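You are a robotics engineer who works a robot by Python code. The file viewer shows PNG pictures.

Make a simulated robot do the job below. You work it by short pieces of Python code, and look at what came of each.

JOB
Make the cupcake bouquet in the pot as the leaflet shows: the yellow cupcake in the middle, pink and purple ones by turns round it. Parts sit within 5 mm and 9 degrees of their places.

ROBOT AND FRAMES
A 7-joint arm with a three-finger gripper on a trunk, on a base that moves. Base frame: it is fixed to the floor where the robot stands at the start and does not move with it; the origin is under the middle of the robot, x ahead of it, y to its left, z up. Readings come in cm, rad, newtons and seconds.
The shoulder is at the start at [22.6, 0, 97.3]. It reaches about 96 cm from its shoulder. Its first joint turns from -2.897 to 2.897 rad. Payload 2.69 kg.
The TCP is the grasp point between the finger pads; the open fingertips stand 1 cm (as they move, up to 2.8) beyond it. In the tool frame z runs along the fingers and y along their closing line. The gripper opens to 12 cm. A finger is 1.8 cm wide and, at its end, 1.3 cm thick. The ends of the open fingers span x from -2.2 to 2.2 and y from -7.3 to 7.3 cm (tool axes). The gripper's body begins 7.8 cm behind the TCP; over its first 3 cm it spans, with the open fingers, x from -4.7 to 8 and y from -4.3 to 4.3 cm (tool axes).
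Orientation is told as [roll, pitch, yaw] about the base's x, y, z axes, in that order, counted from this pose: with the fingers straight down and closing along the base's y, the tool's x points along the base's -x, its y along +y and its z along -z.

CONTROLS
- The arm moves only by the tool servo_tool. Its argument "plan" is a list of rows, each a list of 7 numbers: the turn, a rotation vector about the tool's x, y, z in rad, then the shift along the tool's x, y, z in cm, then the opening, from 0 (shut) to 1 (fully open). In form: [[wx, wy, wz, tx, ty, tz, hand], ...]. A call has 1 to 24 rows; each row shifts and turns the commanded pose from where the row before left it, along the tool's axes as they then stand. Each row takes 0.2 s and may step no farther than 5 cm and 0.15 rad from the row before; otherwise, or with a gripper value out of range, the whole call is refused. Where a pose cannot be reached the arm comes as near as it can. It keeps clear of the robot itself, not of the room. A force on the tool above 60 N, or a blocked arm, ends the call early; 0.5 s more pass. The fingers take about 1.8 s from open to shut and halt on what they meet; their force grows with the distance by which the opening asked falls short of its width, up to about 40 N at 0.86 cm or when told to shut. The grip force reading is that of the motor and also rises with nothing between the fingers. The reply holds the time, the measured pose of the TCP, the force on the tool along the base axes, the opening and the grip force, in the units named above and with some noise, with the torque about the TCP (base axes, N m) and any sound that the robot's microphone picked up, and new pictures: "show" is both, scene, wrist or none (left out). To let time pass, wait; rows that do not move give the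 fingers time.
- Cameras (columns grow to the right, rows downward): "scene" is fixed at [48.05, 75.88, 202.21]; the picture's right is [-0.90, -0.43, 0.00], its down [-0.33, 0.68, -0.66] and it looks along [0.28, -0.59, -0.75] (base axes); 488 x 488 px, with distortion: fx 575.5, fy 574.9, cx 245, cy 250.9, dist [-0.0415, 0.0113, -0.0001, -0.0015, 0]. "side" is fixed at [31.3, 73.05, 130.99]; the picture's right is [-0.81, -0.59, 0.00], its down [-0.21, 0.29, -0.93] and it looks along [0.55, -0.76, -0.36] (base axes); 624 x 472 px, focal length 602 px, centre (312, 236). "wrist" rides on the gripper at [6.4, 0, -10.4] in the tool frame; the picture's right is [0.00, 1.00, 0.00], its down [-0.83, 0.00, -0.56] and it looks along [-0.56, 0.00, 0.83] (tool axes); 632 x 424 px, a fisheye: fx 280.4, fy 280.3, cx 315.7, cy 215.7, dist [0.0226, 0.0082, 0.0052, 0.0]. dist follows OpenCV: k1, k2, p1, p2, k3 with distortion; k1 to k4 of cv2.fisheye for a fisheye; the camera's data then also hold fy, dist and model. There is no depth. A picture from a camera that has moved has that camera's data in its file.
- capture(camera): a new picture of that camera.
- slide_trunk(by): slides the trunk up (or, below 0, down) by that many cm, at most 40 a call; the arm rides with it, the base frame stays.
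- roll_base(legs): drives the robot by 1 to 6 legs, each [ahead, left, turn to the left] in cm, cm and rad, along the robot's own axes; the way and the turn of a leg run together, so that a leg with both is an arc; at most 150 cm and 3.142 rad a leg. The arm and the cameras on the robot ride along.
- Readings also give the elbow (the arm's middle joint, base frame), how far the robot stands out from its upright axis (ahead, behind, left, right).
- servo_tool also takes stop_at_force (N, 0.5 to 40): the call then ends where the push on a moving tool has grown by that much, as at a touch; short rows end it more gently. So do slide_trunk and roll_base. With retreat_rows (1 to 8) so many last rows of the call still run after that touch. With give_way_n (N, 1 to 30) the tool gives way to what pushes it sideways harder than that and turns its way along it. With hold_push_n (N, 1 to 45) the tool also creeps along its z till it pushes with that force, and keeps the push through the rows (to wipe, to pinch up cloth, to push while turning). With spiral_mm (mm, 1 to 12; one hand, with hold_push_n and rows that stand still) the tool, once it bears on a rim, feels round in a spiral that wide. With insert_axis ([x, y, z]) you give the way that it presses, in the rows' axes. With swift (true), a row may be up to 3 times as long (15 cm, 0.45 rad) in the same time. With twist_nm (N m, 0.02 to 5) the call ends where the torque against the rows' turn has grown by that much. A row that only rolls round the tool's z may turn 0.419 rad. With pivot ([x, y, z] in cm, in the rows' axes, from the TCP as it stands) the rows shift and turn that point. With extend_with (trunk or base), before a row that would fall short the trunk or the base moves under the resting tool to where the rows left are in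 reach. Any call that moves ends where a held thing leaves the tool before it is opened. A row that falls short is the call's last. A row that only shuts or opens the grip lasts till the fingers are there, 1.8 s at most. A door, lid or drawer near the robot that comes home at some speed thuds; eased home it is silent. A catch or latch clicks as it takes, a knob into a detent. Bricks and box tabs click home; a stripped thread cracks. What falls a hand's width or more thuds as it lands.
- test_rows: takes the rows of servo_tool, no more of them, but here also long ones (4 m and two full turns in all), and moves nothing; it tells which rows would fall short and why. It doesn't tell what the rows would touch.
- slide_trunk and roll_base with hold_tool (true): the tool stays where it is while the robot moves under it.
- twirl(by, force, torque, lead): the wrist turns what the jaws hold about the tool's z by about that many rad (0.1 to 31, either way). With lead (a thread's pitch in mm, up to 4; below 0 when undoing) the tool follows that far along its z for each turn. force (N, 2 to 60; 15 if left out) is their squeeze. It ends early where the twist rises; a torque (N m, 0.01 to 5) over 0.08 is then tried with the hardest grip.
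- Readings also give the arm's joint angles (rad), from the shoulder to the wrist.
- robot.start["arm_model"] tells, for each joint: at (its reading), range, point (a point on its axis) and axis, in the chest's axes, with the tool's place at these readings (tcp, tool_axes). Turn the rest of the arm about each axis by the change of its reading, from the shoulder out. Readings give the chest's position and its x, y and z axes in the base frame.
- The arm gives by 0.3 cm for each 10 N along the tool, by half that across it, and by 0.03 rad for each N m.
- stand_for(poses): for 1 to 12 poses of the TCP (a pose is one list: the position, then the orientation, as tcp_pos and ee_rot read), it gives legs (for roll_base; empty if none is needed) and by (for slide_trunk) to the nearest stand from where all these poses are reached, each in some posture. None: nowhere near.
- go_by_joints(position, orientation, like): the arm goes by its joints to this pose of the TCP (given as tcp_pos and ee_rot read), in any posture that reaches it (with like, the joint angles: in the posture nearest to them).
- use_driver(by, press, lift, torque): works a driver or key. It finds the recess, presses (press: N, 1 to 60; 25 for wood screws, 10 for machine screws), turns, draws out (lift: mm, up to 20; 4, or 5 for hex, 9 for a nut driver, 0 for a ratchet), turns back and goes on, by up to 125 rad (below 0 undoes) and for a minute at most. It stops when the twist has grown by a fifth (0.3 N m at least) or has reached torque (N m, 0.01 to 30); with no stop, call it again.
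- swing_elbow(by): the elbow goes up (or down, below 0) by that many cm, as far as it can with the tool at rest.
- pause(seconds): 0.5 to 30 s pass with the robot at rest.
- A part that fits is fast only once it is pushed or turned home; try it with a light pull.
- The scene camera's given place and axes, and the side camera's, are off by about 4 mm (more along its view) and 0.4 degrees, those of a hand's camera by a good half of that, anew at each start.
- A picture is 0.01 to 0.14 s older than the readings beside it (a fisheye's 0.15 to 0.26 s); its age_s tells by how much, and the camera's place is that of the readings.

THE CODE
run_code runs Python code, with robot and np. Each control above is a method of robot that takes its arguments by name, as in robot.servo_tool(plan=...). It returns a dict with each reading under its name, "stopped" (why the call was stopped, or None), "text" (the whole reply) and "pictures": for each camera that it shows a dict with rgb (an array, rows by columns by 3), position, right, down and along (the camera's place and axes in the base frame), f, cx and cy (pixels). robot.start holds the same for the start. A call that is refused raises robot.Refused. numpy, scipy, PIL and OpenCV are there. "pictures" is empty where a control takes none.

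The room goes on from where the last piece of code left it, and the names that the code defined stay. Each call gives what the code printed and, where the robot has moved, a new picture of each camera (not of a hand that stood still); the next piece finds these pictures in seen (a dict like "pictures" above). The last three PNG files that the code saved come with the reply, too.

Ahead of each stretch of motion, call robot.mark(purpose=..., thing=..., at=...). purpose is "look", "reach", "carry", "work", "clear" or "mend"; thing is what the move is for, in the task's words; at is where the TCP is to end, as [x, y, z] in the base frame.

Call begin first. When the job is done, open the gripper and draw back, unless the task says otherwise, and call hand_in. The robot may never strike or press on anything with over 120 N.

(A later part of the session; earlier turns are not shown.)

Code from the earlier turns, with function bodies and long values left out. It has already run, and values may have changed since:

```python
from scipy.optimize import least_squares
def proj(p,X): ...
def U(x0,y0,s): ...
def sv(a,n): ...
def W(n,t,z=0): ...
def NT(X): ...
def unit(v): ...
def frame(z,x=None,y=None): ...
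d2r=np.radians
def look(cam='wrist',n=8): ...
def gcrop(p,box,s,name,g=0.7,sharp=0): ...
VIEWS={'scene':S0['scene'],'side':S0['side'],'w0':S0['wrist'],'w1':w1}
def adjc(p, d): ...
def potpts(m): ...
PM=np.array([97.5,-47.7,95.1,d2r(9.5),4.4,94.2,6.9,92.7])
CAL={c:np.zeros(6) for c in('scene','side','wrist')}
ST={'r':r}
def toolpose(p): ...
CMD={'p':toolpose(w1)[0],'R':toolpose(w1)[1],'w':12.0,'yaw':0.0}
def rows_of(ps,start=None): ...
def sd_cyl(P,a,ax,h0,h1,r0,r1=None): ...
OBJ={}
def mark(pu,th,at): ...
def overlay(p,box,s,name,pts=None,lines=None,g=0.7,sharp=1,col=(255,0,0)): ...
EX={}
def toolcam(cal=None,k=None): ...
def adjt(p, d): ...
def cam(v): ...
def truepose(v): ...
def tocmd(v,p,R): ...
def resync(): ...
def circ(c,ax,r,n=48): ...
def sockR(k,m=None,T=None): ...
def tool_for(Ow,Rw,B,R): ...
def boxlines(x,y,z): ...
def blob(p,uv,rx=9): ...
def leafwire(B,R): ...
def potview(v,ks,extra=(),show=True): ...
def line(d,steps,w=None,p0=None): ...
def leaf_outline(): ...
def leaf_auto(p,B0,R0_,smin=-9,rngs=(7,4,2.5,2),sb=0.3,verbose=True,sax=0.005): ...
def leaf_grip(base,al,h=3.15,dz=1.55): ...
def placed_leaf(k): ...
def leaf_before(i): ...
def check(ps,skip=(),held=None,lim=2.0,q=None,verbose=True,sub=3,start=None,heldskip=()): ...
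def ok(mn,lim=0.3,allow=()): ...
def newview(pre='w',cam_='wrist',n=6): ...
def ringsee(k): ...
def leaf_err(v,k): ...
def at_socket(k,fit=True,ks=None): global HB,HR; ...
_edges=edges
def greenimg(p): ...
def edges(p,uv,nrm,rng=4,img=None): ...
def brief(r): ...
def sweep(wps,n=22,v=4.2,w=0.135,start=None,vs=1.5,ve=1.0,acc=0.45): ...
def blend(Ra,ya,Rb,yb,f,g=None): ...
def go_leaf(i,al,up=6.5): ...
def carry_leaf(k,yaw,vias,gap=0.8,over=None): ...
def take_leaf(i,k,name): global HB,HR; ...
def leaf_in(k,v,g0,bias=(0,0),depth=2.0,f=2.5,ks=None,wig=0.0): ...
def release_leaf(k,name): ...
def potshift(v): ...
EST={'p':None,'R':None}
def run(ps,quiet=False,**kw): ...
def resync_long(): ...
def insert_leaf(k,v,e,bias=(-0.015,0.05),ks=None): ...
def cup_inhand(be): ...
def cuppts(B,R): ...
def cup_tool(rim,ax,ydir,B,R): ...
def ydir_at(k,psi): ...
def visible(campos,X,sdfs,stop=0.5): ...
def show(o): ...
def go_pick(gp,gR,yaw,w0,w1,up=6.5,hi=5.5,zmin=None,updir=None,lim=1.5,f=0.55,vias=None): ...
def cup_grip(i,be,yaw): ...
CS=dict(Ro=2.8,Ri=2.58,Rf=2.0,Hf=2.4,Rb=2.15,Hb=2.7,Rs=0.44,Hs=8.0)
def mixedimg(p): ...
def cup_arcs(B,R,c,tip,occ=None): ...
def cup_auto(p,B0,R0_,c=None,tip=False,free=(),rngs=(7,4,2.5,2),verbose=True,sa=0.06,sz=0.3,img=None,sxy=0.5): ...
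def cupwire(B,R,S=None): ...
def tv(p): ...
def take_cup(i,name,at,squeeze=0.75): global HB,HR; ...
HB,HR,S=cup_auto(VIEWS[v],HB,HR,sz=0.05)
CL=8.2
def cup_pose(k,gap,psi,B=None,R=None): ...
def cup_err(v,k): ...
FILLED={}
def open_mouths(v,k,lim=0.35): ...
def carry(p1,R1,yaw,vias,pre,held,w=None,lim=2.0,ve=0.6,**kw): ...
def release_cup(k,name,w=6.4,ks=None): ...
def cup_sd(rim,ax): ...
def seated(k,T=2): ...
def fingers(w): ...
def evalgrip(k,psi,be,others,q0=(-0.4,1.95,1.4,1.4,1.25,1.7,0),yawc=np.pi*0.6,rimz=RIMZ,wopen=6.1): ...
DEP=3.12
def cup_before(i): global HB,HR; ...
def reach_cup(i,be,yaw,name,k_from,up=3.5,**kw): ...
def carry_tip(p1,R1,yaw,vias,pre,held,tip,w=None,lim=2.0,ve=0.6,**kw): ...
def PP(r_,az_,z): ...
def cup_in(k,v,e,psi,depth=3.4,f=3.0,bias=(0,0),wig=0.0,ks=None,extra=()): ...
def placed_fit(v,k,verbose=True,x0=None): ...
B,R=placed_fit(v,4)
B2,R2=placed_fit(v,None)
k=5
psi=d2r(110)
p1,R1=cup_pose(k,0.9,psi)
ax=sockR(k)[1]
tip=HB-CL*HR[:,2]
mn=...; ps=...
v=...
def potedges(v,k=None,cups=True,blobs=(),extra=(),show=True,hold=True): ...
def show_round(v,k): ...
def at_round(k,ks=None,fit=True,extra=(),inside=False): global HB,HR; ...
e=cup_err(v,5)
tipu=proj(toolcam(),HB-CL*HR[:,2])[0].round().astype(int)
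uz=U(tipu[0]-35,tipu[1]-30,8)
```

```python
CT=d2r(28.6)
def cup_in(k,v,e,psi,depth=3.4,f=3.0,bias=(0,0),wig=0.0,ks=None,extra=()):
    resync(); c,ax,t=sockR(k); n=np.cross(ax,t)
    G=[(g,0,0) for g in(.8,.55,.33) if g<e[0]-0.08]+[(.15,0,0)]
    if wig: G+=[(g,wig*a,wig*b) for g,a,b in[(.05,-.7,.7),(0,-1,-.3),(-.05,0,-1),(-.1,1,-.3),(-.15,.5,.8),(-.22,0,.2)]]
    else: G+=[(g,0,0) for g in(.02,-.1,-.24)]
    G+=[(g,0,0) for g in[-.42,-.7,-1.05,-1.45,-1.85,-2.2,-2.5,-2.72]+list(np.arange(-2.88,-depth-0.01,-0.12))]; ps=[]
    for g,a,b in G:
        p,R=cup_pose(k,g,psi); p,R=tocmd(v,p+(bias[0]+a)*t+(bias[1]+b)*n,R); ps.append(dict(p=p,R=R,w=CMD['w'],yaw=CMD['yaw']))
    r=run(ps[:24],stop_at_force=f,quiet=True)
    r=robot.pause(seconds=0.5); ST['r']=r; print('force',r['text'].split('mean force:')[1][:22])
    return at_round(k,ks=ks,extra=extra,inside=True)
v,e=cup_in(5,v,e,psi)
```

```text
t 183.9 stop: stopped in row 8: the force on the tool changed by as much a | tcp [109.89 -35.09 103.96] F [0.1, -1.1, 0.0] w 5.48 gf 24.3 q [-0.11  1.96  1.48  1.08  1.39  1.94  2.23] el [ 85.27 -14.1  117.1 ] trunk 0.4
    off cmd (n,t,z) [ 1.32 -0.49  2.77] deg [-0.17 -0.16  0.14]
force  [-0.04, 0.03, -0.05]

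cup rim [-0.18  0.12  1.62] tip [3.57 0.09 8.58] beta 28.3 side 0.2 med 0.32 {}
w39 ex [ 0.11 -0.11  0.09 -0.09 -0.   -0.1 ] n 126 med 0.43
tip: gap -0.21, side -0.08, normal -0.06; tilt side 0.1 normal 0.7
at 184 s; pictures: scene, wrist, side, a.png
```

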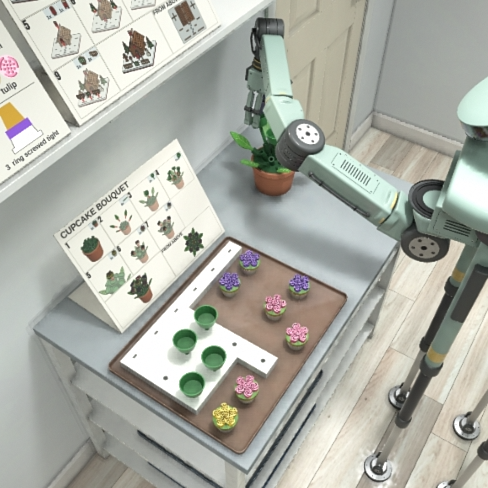

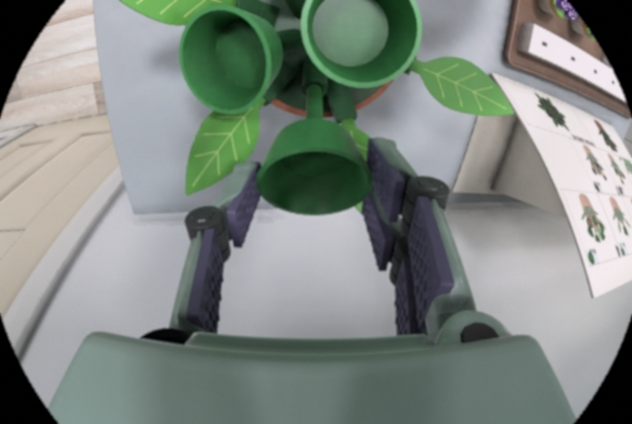

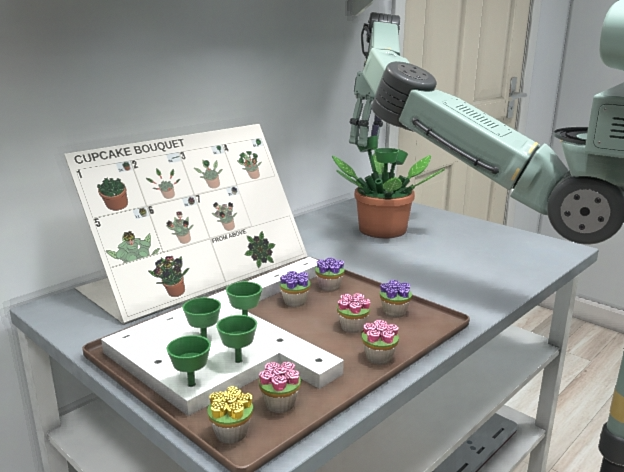

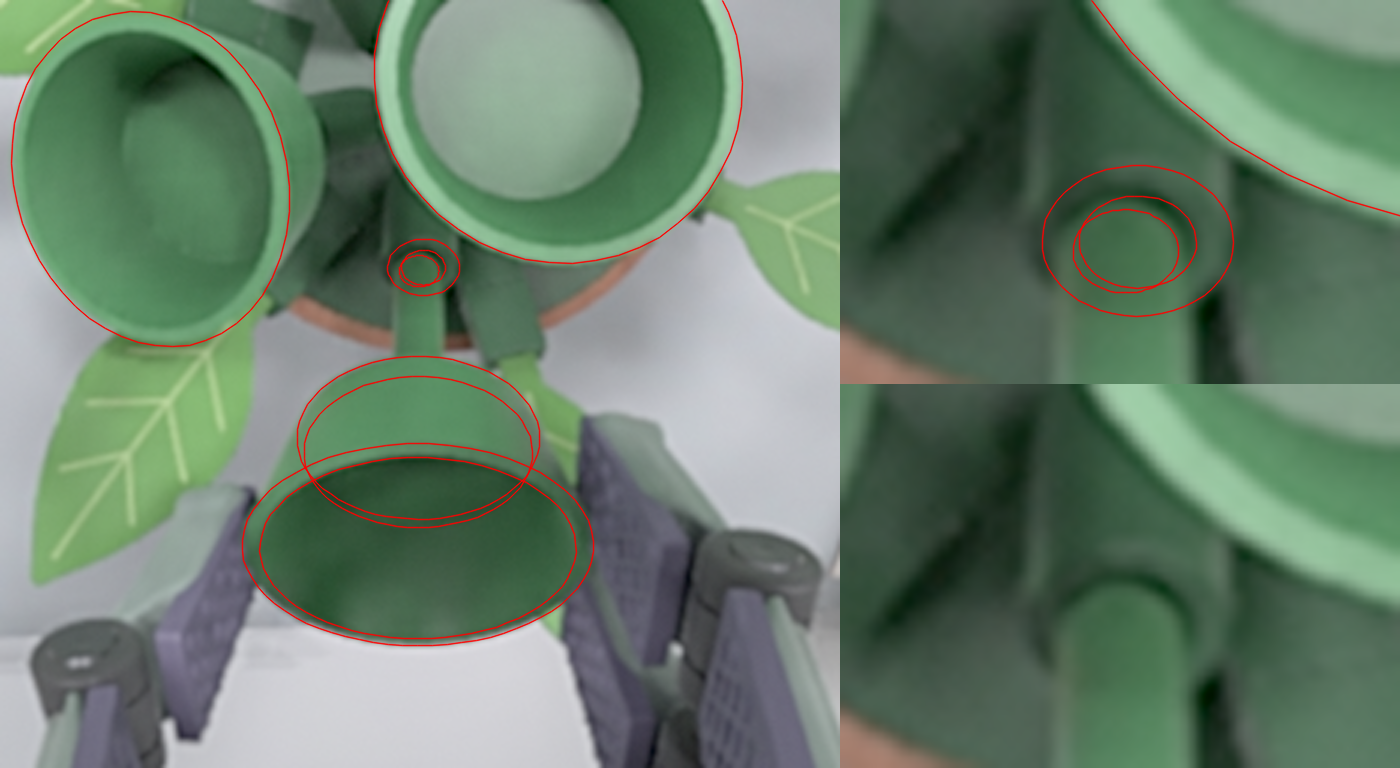

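```python
def cup_on(k,g0,bias=(0,0),wig=0.08,f=4.0,depth=3.4):
    """go on from a touch at the mouth"""
    resync(); c,ax,t=sockR(k); n=np.cross(ax,t); p0=CMD['p'].copy()
    G=[(0.02,0,0)]+[(g,wig*a,wig*b) for g,a,b in[(-.02,-.7,.7),(-.06,-1,-.2),(-.1,0,-.7),(-.14,1,-.2),(-.18,.5,.8),(-.26,0,.2)]]
    G+=[(g-g0,0,0) for g in [-.75,-1.05,-1.45,-1.85,-2.2,-2.5,-2.72]+list(np.arange(-2.88,-depth-0.01,-0.12)) if g-g0<-0.35]
    r=run([dict(CMD,p=p0+g*ax+(a+bias[0])*t+(b+bias[1])*n) for g,a,b in G][:24],stop_at_force=f,quiet=True)
    r=robot.pause(seconds=0.5); ST['r']=r; print('force',r['text'].split('mean force:')[1][:22])
    return at_round(k,inside=True)
v,e=cup_on(5,e[0],bias=(0.03,0.07))
```

```text
t 186.3 stop: stopped in row 7: the force on the tool changed by as much a | tcp [109.75 -34.98 104.06] F [1.1, -1.2, 1.7] w 5.48 gf 24.1 q [-0.12  1.96  1.48  1.09  1.39  1.94  2.22] el [ 84.92 -13.87 117.12] trunk 0.4
    off cmd (n,t,z) [ 1.3  -0.28  2.84] deg [-0.07 -0.01  0.02]
force  [1.59, -1.35, 1.58]
w
cup rim [-0.17  0.12  1.62] tip [3.56 0.09 8.58] beta 28.2 side 0.2 med 0.29 {}
w40 ex [ 0.05 -0.18  0.1  -0.12 -0.01 -0.11] n 131 med 0.52
tip: gap -0.20, side -0.06, normal 0.10; tilt side 0.2 normal 1.0
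at 187 s; pictures: scene, wrist, side, a.png
```

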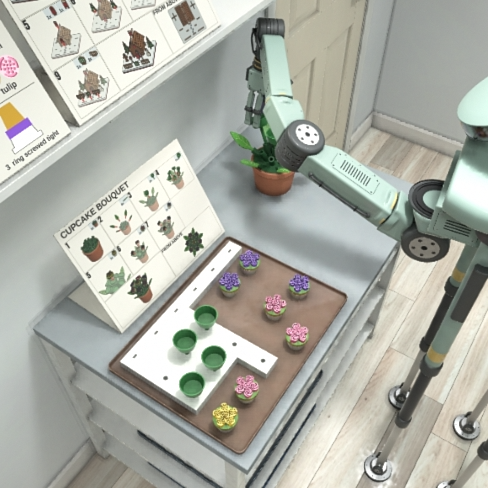

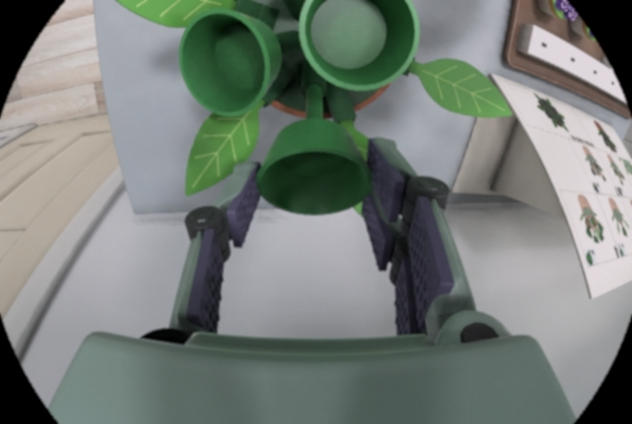

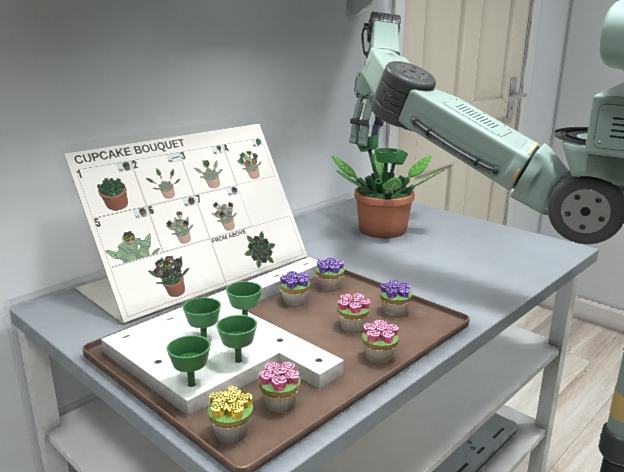

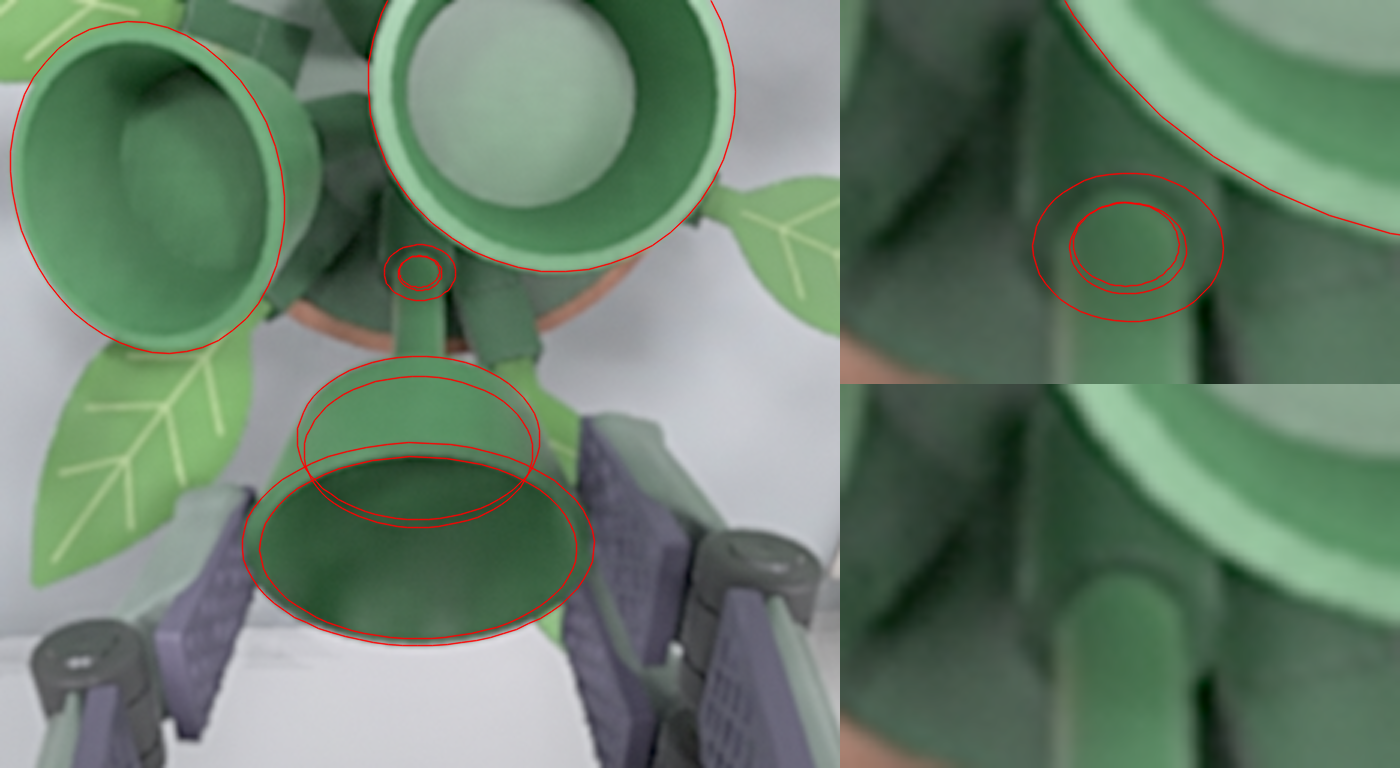

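```python
v,e=cup_on(5,e[0],bias=(-0.04,-0.08),wig=0.04,f=4.5)
```

```text
t 188.9 stop: stopped in row 8: the force on the tool changed by as much a | tcp [109.76 -34.95 104.06] F [-0.3, -0.5, -0.2] w 5.48 gf 24.5 q [-0.11  1.96  1.48  1.09  1.39  1.94  2.22] el [ 85.1  -13.77 117.03] trunk 0.4
    off cmd (n,t,z) [ 1.43 -0.3   2.81] deg [ 0.19  0.2  -0.03]
force  [0.03, 0.27, 0.26]
wr
cup rim [-0.17  0.12  1.61] tip [3.56 0.1  8.58] beta 28.2 side 0.2 med 0.30 {}
w41 ex [ 0.09 -0.08  0.04 -0.08  0.   -0.18] n 131 med 0.47
tip: gap -0.18, side -0.01, normal 0.13; tilt side -0.1 normal 0.8
at 189 s; pictures: scene, wrist, side, a.png
```

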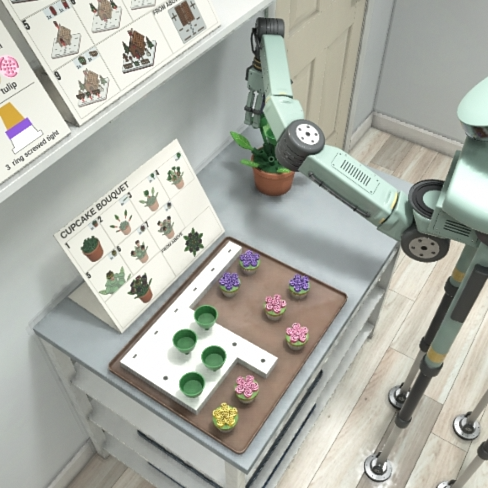

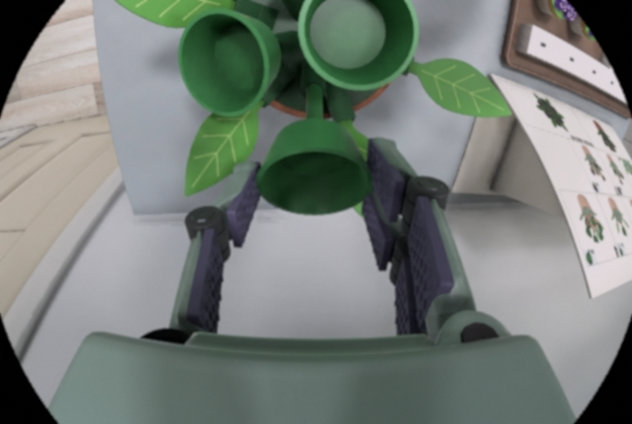

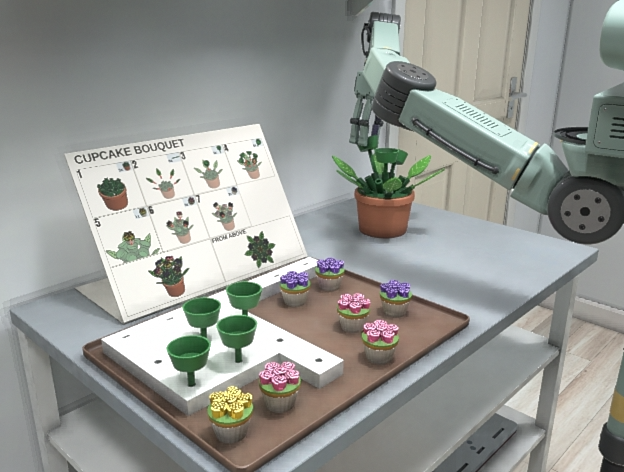

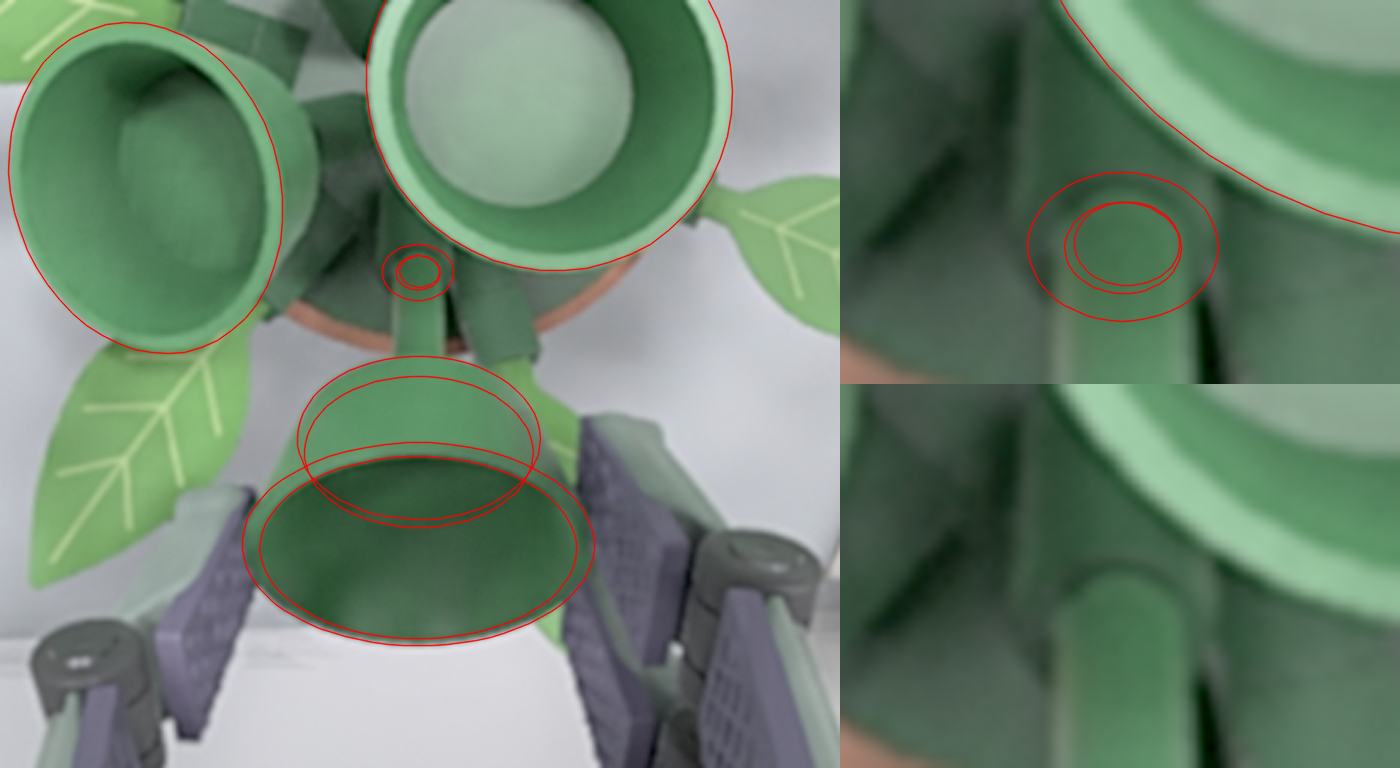

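```python
import inspect
v,e=at_round(5)
```

```text
cup rim [-0.17  0.12  1.61] tip [3.57 0.1  8.58] beta 28.2 side 0.2 med 0.29 {}
w42 ex [ 0.1  -0.08  0.04 -0.11  0.05 -0.22] n 149 med 0.45
tip: gap -0.19, side -0.01, normal 0.15; tilt side -0.1 normal 0.8
at 189 s; pictures: a.png
```

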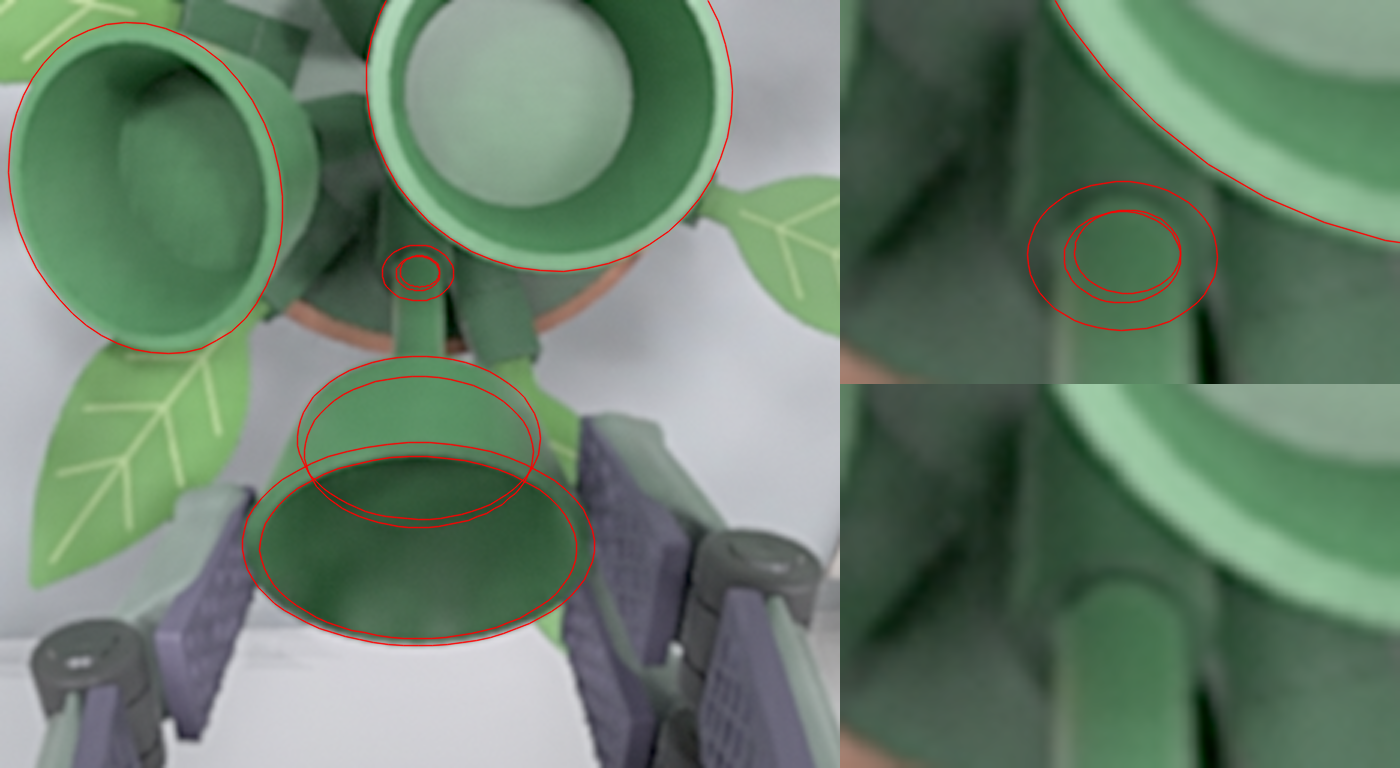

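```python
def cup_feel(k,offs,push=2.0,nstill=8):
    resync(); c,ax,t=sockR(k); n=np.cross(ax,t); p0=CMD['p'].copy()
    ps=[dict(CMD,p=p0+a*t+b*n) for a,b in offs]; ps+=[dict(ps[-1]) for i in range(nstill)]
    r=robot.servo_tool(plan=rows_of(ps[:24]),hold_push_n=push,insert_axis=list(map(float,CMD['R'].T@(-ax)))); ST['r']=r
    print(r['text'][:420]); r=robot.pause(seconds=0.5); ST['r']=r; print('force',r['text'].split('mean force:')[1][:22])
    resync(); EST['p'],EST['R']=CMD['p'].copy(),CMD['R'].copy(); ST['p'],ST['R']=CMD['p'].copy(),CMD['R'].copy(); d=CMD['p']-p0; print('moved along %.2f side %.2f normal %.2f'%(d@ax,d@t,d@n))
mark('work','ring cup 2',cup_pose(5,-DEP,110)[0])
try:
    cup_feel(5,[(-.07*s,-.14*s) for s in(.3,.55,.75,.9,1)],2.0,10)
    v,e=at_round(5,inside=True)
except robot.Refused as ex: print('refused',ex)
```

```text
clock: 192.5
tcp_pos: [104.05, -49.8, 103.92]
ee_rot: [0.159, -0.03, -0.083]
contact_force: [-0.3, -0.2, 0.6]
mean force: [0.3, -0.04, 2.15]
wrist_torque: [0.01, 0.02, 0.0]
grip_width: 5.48
grip_force: 24.7
joint angles: [-0.106, 1.957, 1.478, 1.08, 1.388, 1.937, 2.225]
elbow: [82.46, -25.56, 116.8]
joints allow a turn about the tool's z of: [0.698, -5.236]
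trunk travel left (down, up): [-60.9, 0.4]
robot x, y, headi
force  [0.29, 0.19, 0.52]
wr
moved along 0.06 side 0.01 normal -0.10
cup rim [-0.17  0.12  1.62] tip [3.59 0.1  8.56] beta 28.4 side 0.2 med 0.28 {}
w43 ex [ 0.09 -0.14  0.13 -0.02 -0.02 -0.04] n 128 med 0.84
tip: gap -0.21, side -0.08, normal 0.01; tilt side 0.1 normal 0.5
at 193 s; pictures: scene, wrist, side, a.png
```

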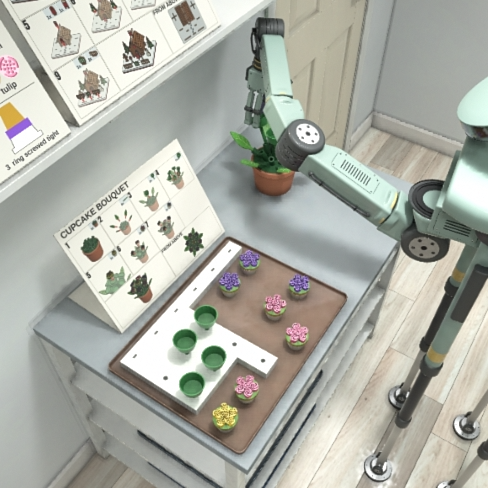

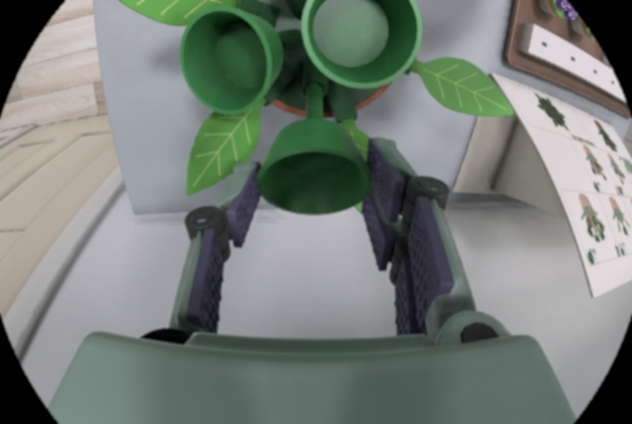

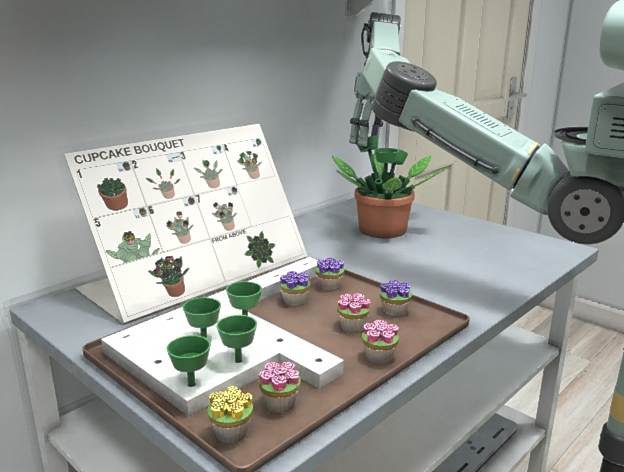

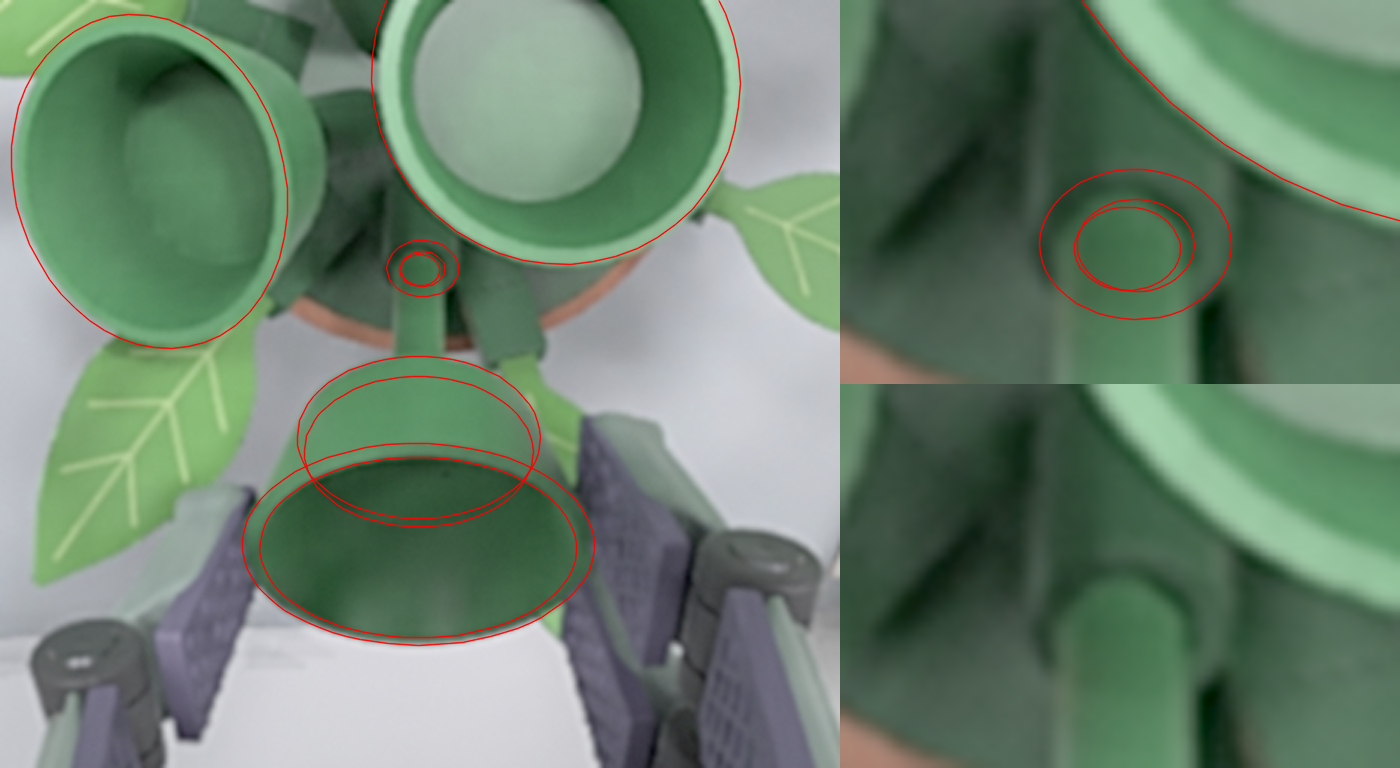

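```python
VIEWS['w43b']=look('wrist',16)
def enh(v,box,s=12):
    import cv2
    im=VIEWS[v]['rgb'].astype(np.float32)[box[1]:box[3],box[0]:box[2]]
    im=cv2.resize(im,None,fx=s,fy=s,interpolation=cv2.INTER_CUBIC)
    g=im.mean(2); lo,hi=15,95
    im=np.clip((im-lo*0.5)/(hi*1.3-lo*0.5),0,1)**0.8
    return (im*255).astype(np.uint8)
ims=[enh(v,(296,66,336,106),11) for v in['w37','w38','w39','w40','w42','w43b']]
sv(np.vstack([np.hstack(ims[:3]),np.hstack(ims[3:])]),'a.png'); print(CS)
```

```text
{'Ro': np.float64(2.8836587780390097), 'Ri': np.float64(2.594305424242242), 'Rf': np.float64(2.0463058935383973), 'Hf': np.float64(2.223412833796106), 'Rb': 2.2, 'Hb': np.float64(2.5429356511626673), 'Rs': 0.44, 'Hs': 7.9}
at 193 s; pictures: a.png
```

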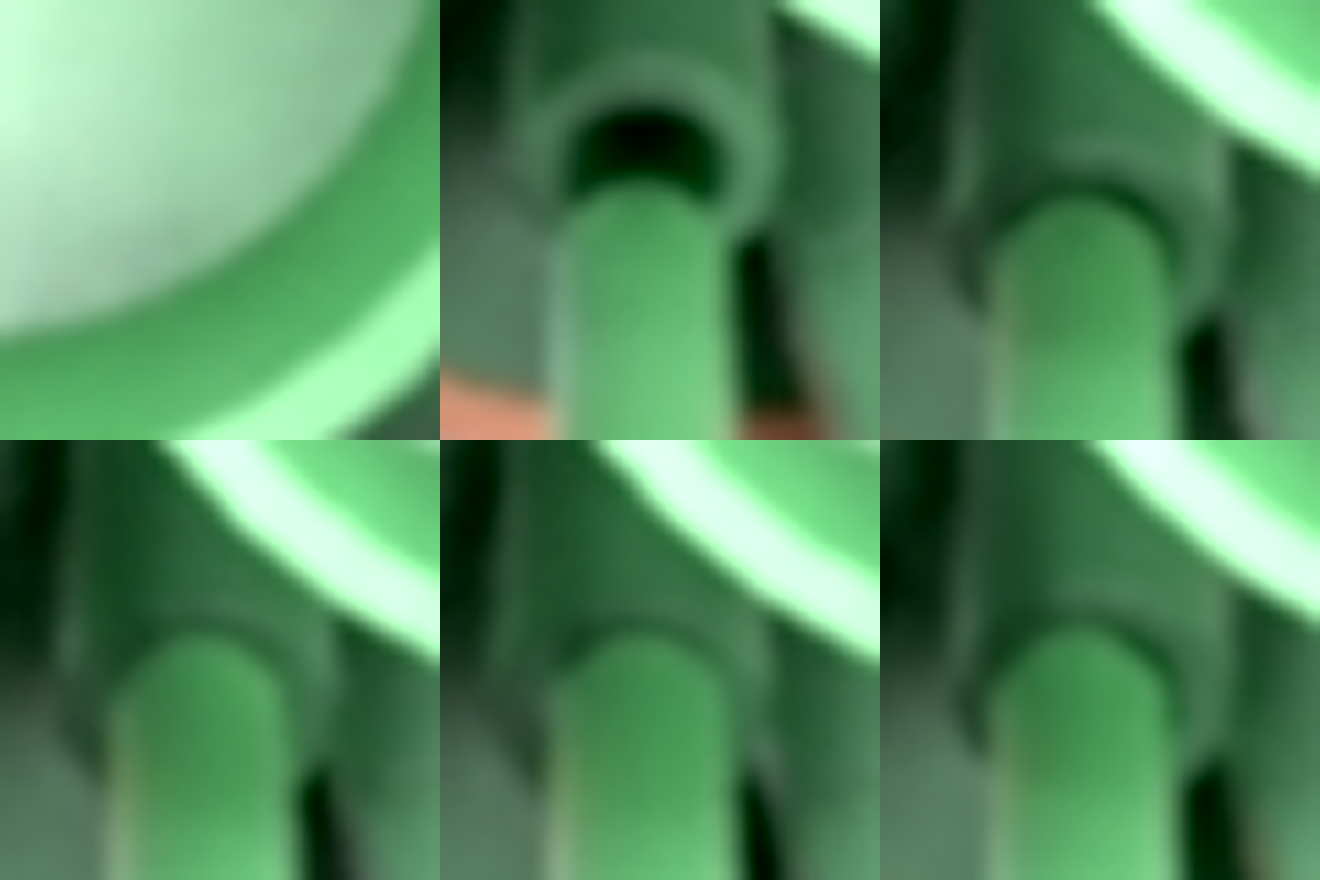

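```python
def picdirs(k):
    c,ax,t=sockR(k); n=np.cross(ax,t); y=CMD['R'][:,1]; y=unit(y-(y@ax)*ax); x=CMD['R'][:,0]; u=unit(x-(x@ax)*ax-(x@y)*y)
    return np.array([[y@t,y@n],[u@t,u@n]])
M=picdirs(5); print(M)
offs=[np.array(o)@M for o in[(.025,.005),(.045,.01),(.06,.015),(.06,.015),(.06,.04),(.08,.015),(.06,-.01),(.06,.015)]]
cup_feel(5,offs,2.0,10)
v,e=at_round(5,inside=True)
sv(np.hstack([enh(x,(296,66,336,106),11) for x in['w43b',v]]),'b.png')
```

```text
[[ 0.94  0.33]
 [-0.33  0.94]]
clock: 196.9
tcp_pos: [103.75, -49.6, 103.47]
ee_rot: [0.157, -0.03, -0.083]
contact_force: [-0.3, 0.6, -0.1]
mean force: [0.72, 0.23, -0.05]
wrist_torque: [0.02, -0.02, 0.0]
grip_width: 5.48
grip_force: 24.5
joint angles: [-0.122, 1.951, 1.477, 1.108, 1.388, 1.929, 2.213]
elbow: [82.55, -25.0, 117.03]
joints allow a turn about the tool's z of: [0.698, -5.236]
trunk travel left (down, up): [-60.9, 0.4]
robot x, y, he
force  [-0.13, -0.2, 0.0]
wr
moved along -0.67 side -0.07 normal -0.07
cup rim [-0.18  0.11  1.61] tip [3.48 0.1  8.61] beta 27.6 side 0.1 med 0.25 {}
w44 ex [ 0.02 -0.04  0.07 -0.09 -0.   -0.08] n 132 med 0.36
tip: gap -0.77, side 0.02, normal -0.16; tilt side -0.3 normal 1.2
at 197 s; pictures: scene, wrist, side, a.png, b.png
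```

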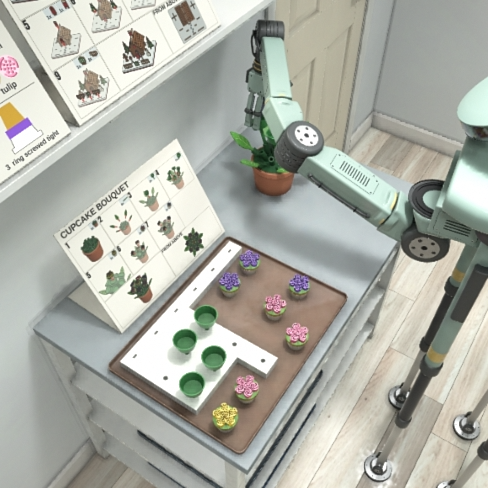

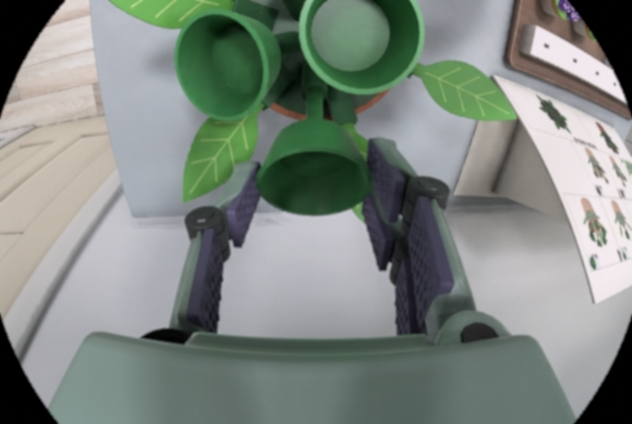

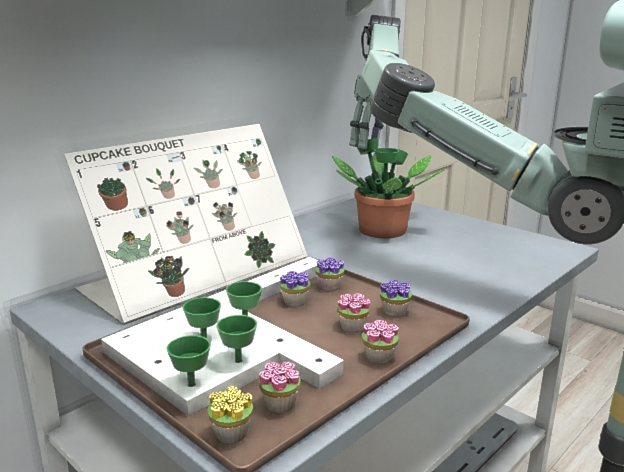

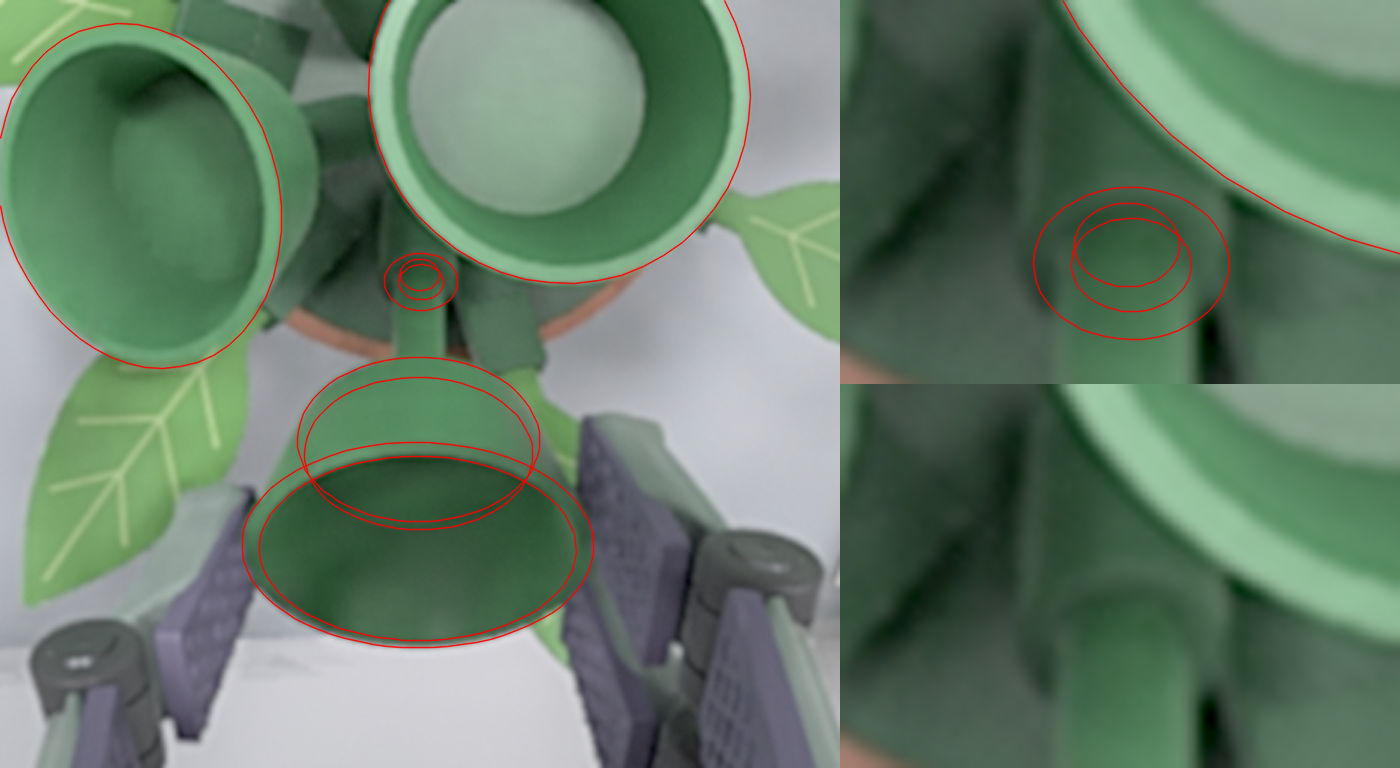

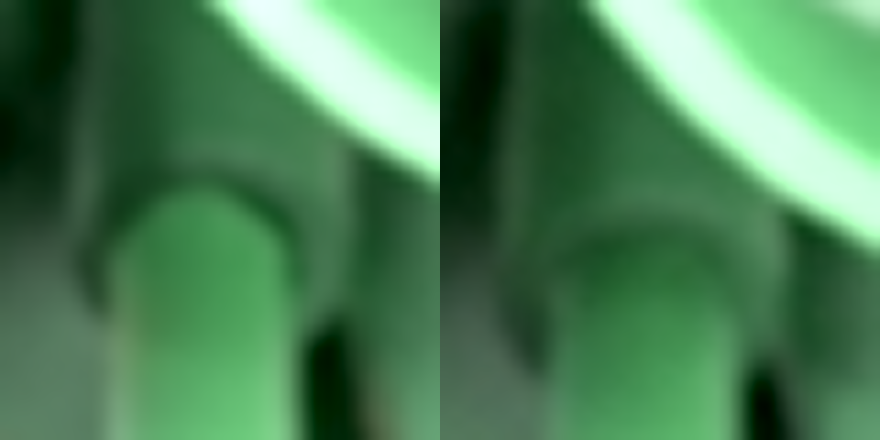

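```python
def cup_home(k,g0,bias=(0,0),f=4.0,depth=3.45):
    resync(); c,ax,t=sockR(k); n=np.cross(ax,t); p0=CMD['p'].copy()
    G=[g-g0 for g in [-.75,-1.05,-1.45,-1.85,-2.2,-2.5,-2.72]+list(np.arange(-2.88,-depth-0.01,-0.12)) if g-g0<-0.15]
    r=run([dict(CMD,p=p0+g*ax+(bias[0]*t+bias[1]*n)*min(1,-g/1.0)) for g in G][:24],stop_at_force=f,quiet=True)
    r=robot.pause(seconds=0.5); ST['r']=r; print('force',r['text'].split('mean force:')[1][:22])
    return at_round(k,inside=True)
v,e=cup_home(5,e[0],bias=(0.02,0.06))
```

```text
t 199.9 stop: stopped in row 10: the force on the tool changed by as much  | tcp [108.48 -34.78 101.53] F [0.7, -0.3, -2.1] w 5.48 gf 23.8 q [-0.17  1.93  1.47  1.21  1.38  1.9   2.16] el [ 85.2  -12.05 116.23] trunk 0.4
    off cmd (n,t,z) [0.21 0.08 0.37] deg [-0.02 -0.1   0.01]
force  [0.33, -0.13, -1.97]

cup rim [-0.15  0.13  1.58] tip [3.35 0.11 8.67] beta 26.3 side 0.2 med 0.23 {}
w45 ex [ 0.04 -0.   -0.06  0.07  0.03  0.04] n 141 med 1.26
tip: gap -2.83, side 0.21, normal -0.15; tilt side -0.6 normal 2.6
at 200 s; pictures: scene, wrist, side, a.png
```

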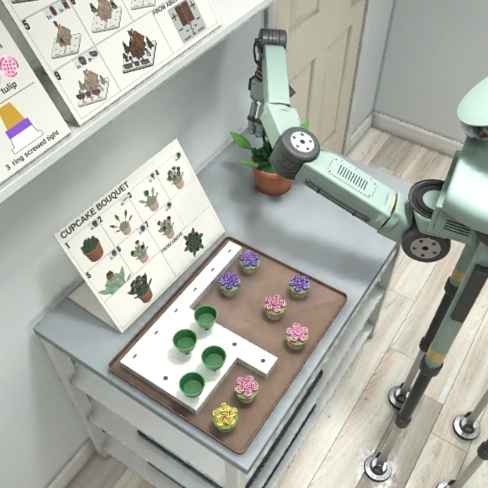

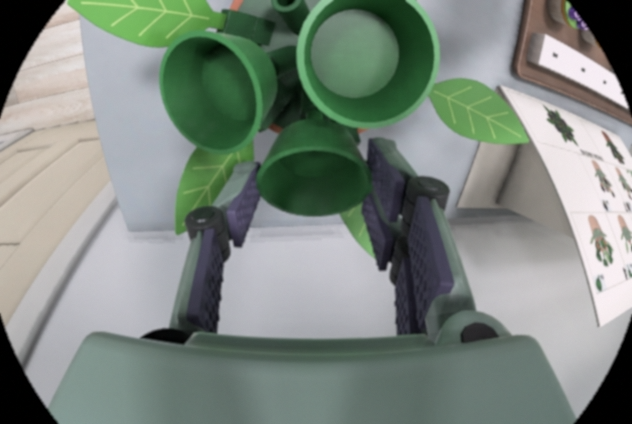

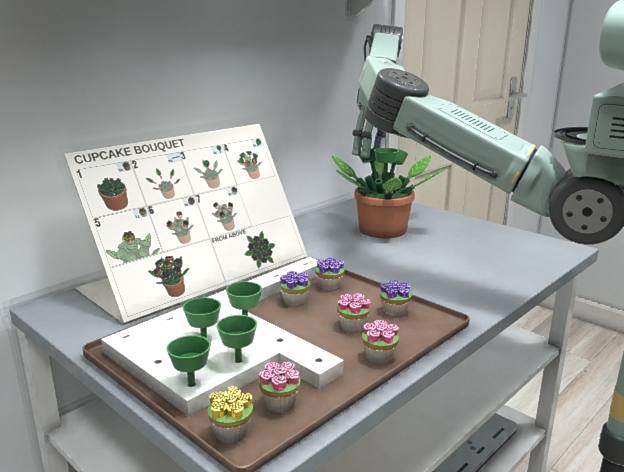

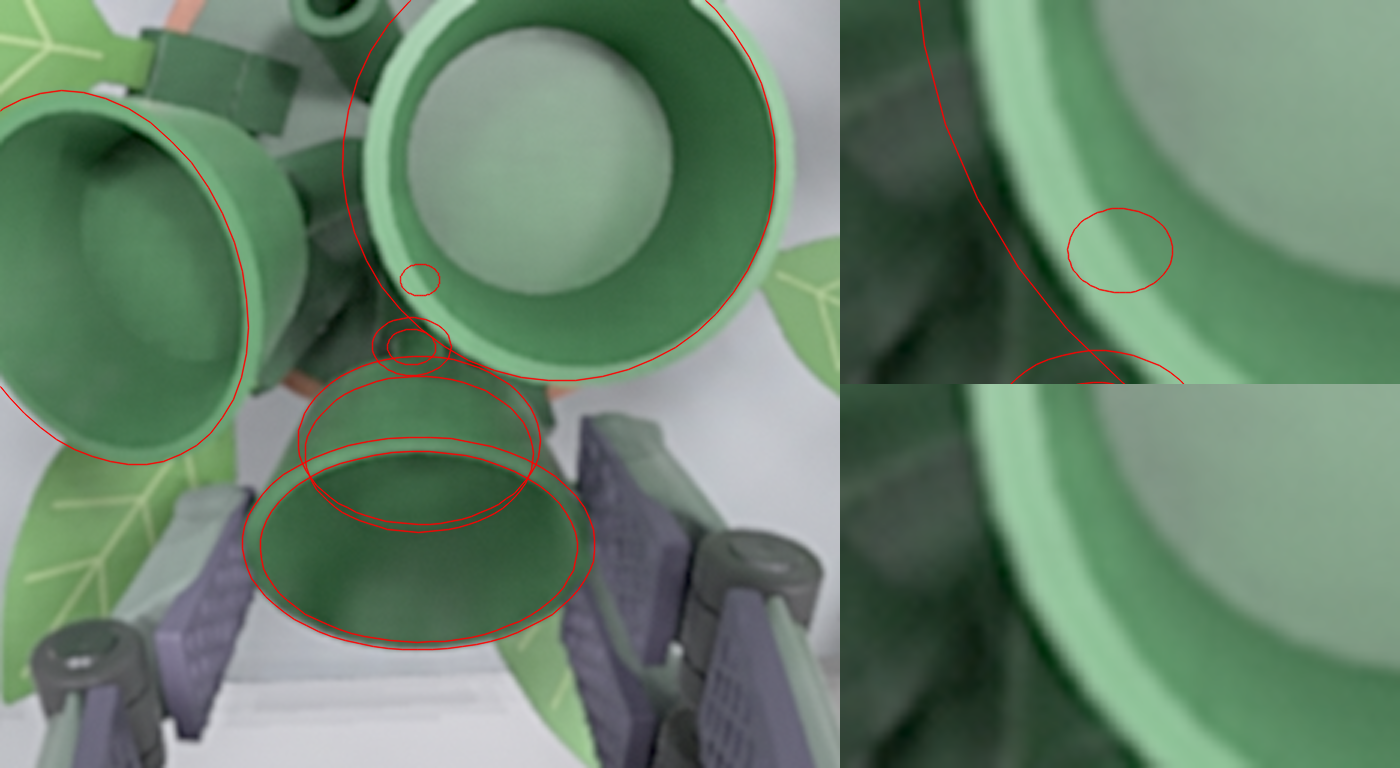

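```python
src=inspect.getsource(potedges)
src=src.replace("def potedges(v,k=None,cups=True,blobs=(),extra=(),show=True,hold=True):","def potedges(v,k=None,cups=True,blobs=(),extra=(),show=True,hold=True,multi=True):")
old=src[src.index("    for rng in(3.5,2.5,2,2):"):]
new='''    best=None; starts=[np.zeros(6)]
    if multi: starts+=[np.r_[a*Rt[:,0]+b*Rt[:,1],0,0,0] for a,b in[(.2,0),(-.2,0),(0,.2),(0,-.2),(.2,.2),(-.2,.2),(.2,-.2),(-.2,-.2)]]
    for x in starts:
        for rng in(3,2.5,2,2):
            c=cx(x); uv=proj(c,C[:,:3]); tg=proj(c,C[:,:3]+.02*C[:,3:6])-uv; nr=np.c_[-tg[:,1],tg[:,0]]; nr/=np.linalg.norm(nr,axis=1)[:,None]
            d,gm=_edges(p,uv,nr,rng,I); E=uv+nr*d[:,None]; wt=np.clip(gm/20,0,1)*C[:,6]
            def f(x):
                c=cx(x); r_=[((proj(c,C[:,:3])-E)*nr).sum(1)*wt/0.7,x/sg]+[(proj(c,X)[0]-b)/0.2 for X,b in o]; return np.concatenate(r_)
            s=least_squares(f,x,loss='cauchy',f_scale=2,x_scale=sg); x=s.x
        rs=((proj(cx(x),C[:,:3])-E)*nr).sum(1); sc=(np.clip(gm,0,30)*np.exp(-0.5*(rs/0.8)**2)).sum()
        if best is None or sc>best[0]*1.01: best=(sc,x,np.median(np.abs(rs)))
    x=best[1]; EX[v]=x
    if show: print(v,'ex',x*[1,1,1,57.3,57.3,57.3],'n',len(C),'med %.2f'%best[2])
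'''
def defsrc(s,name):
    import linecache
    fn=f'<{name}{np.random.randint(1e9)}>'; linecache.cache[fn]=(len(s),None,s.splitlines(True),fn); exec(compile(s,fn,'exec'),globals())
defsrc(src.replace(old,new),'pe')
v,e=at_round(5,inside=True)
print(ST['r']['tcp_pos'],toolpose(VIEWS[v])[0])
```

```text
cup rim [-0.14  0.13  1.57] tip [3.36 0.1  8.66] beta 26.3 side 0.2 med 0.24 {}
w46 ex [ 0.07 -0.22  0.08 -0.12 -0.01 -0.16] n 141 med 0.33
tip: gap -2.96, side 0.04, normal -0.25; tilt side -0.7 normal 2.6
[102.77, -49.18, 101.54] [102.79 -49.14 101.53]
at 200 s; pictures: a.png
```

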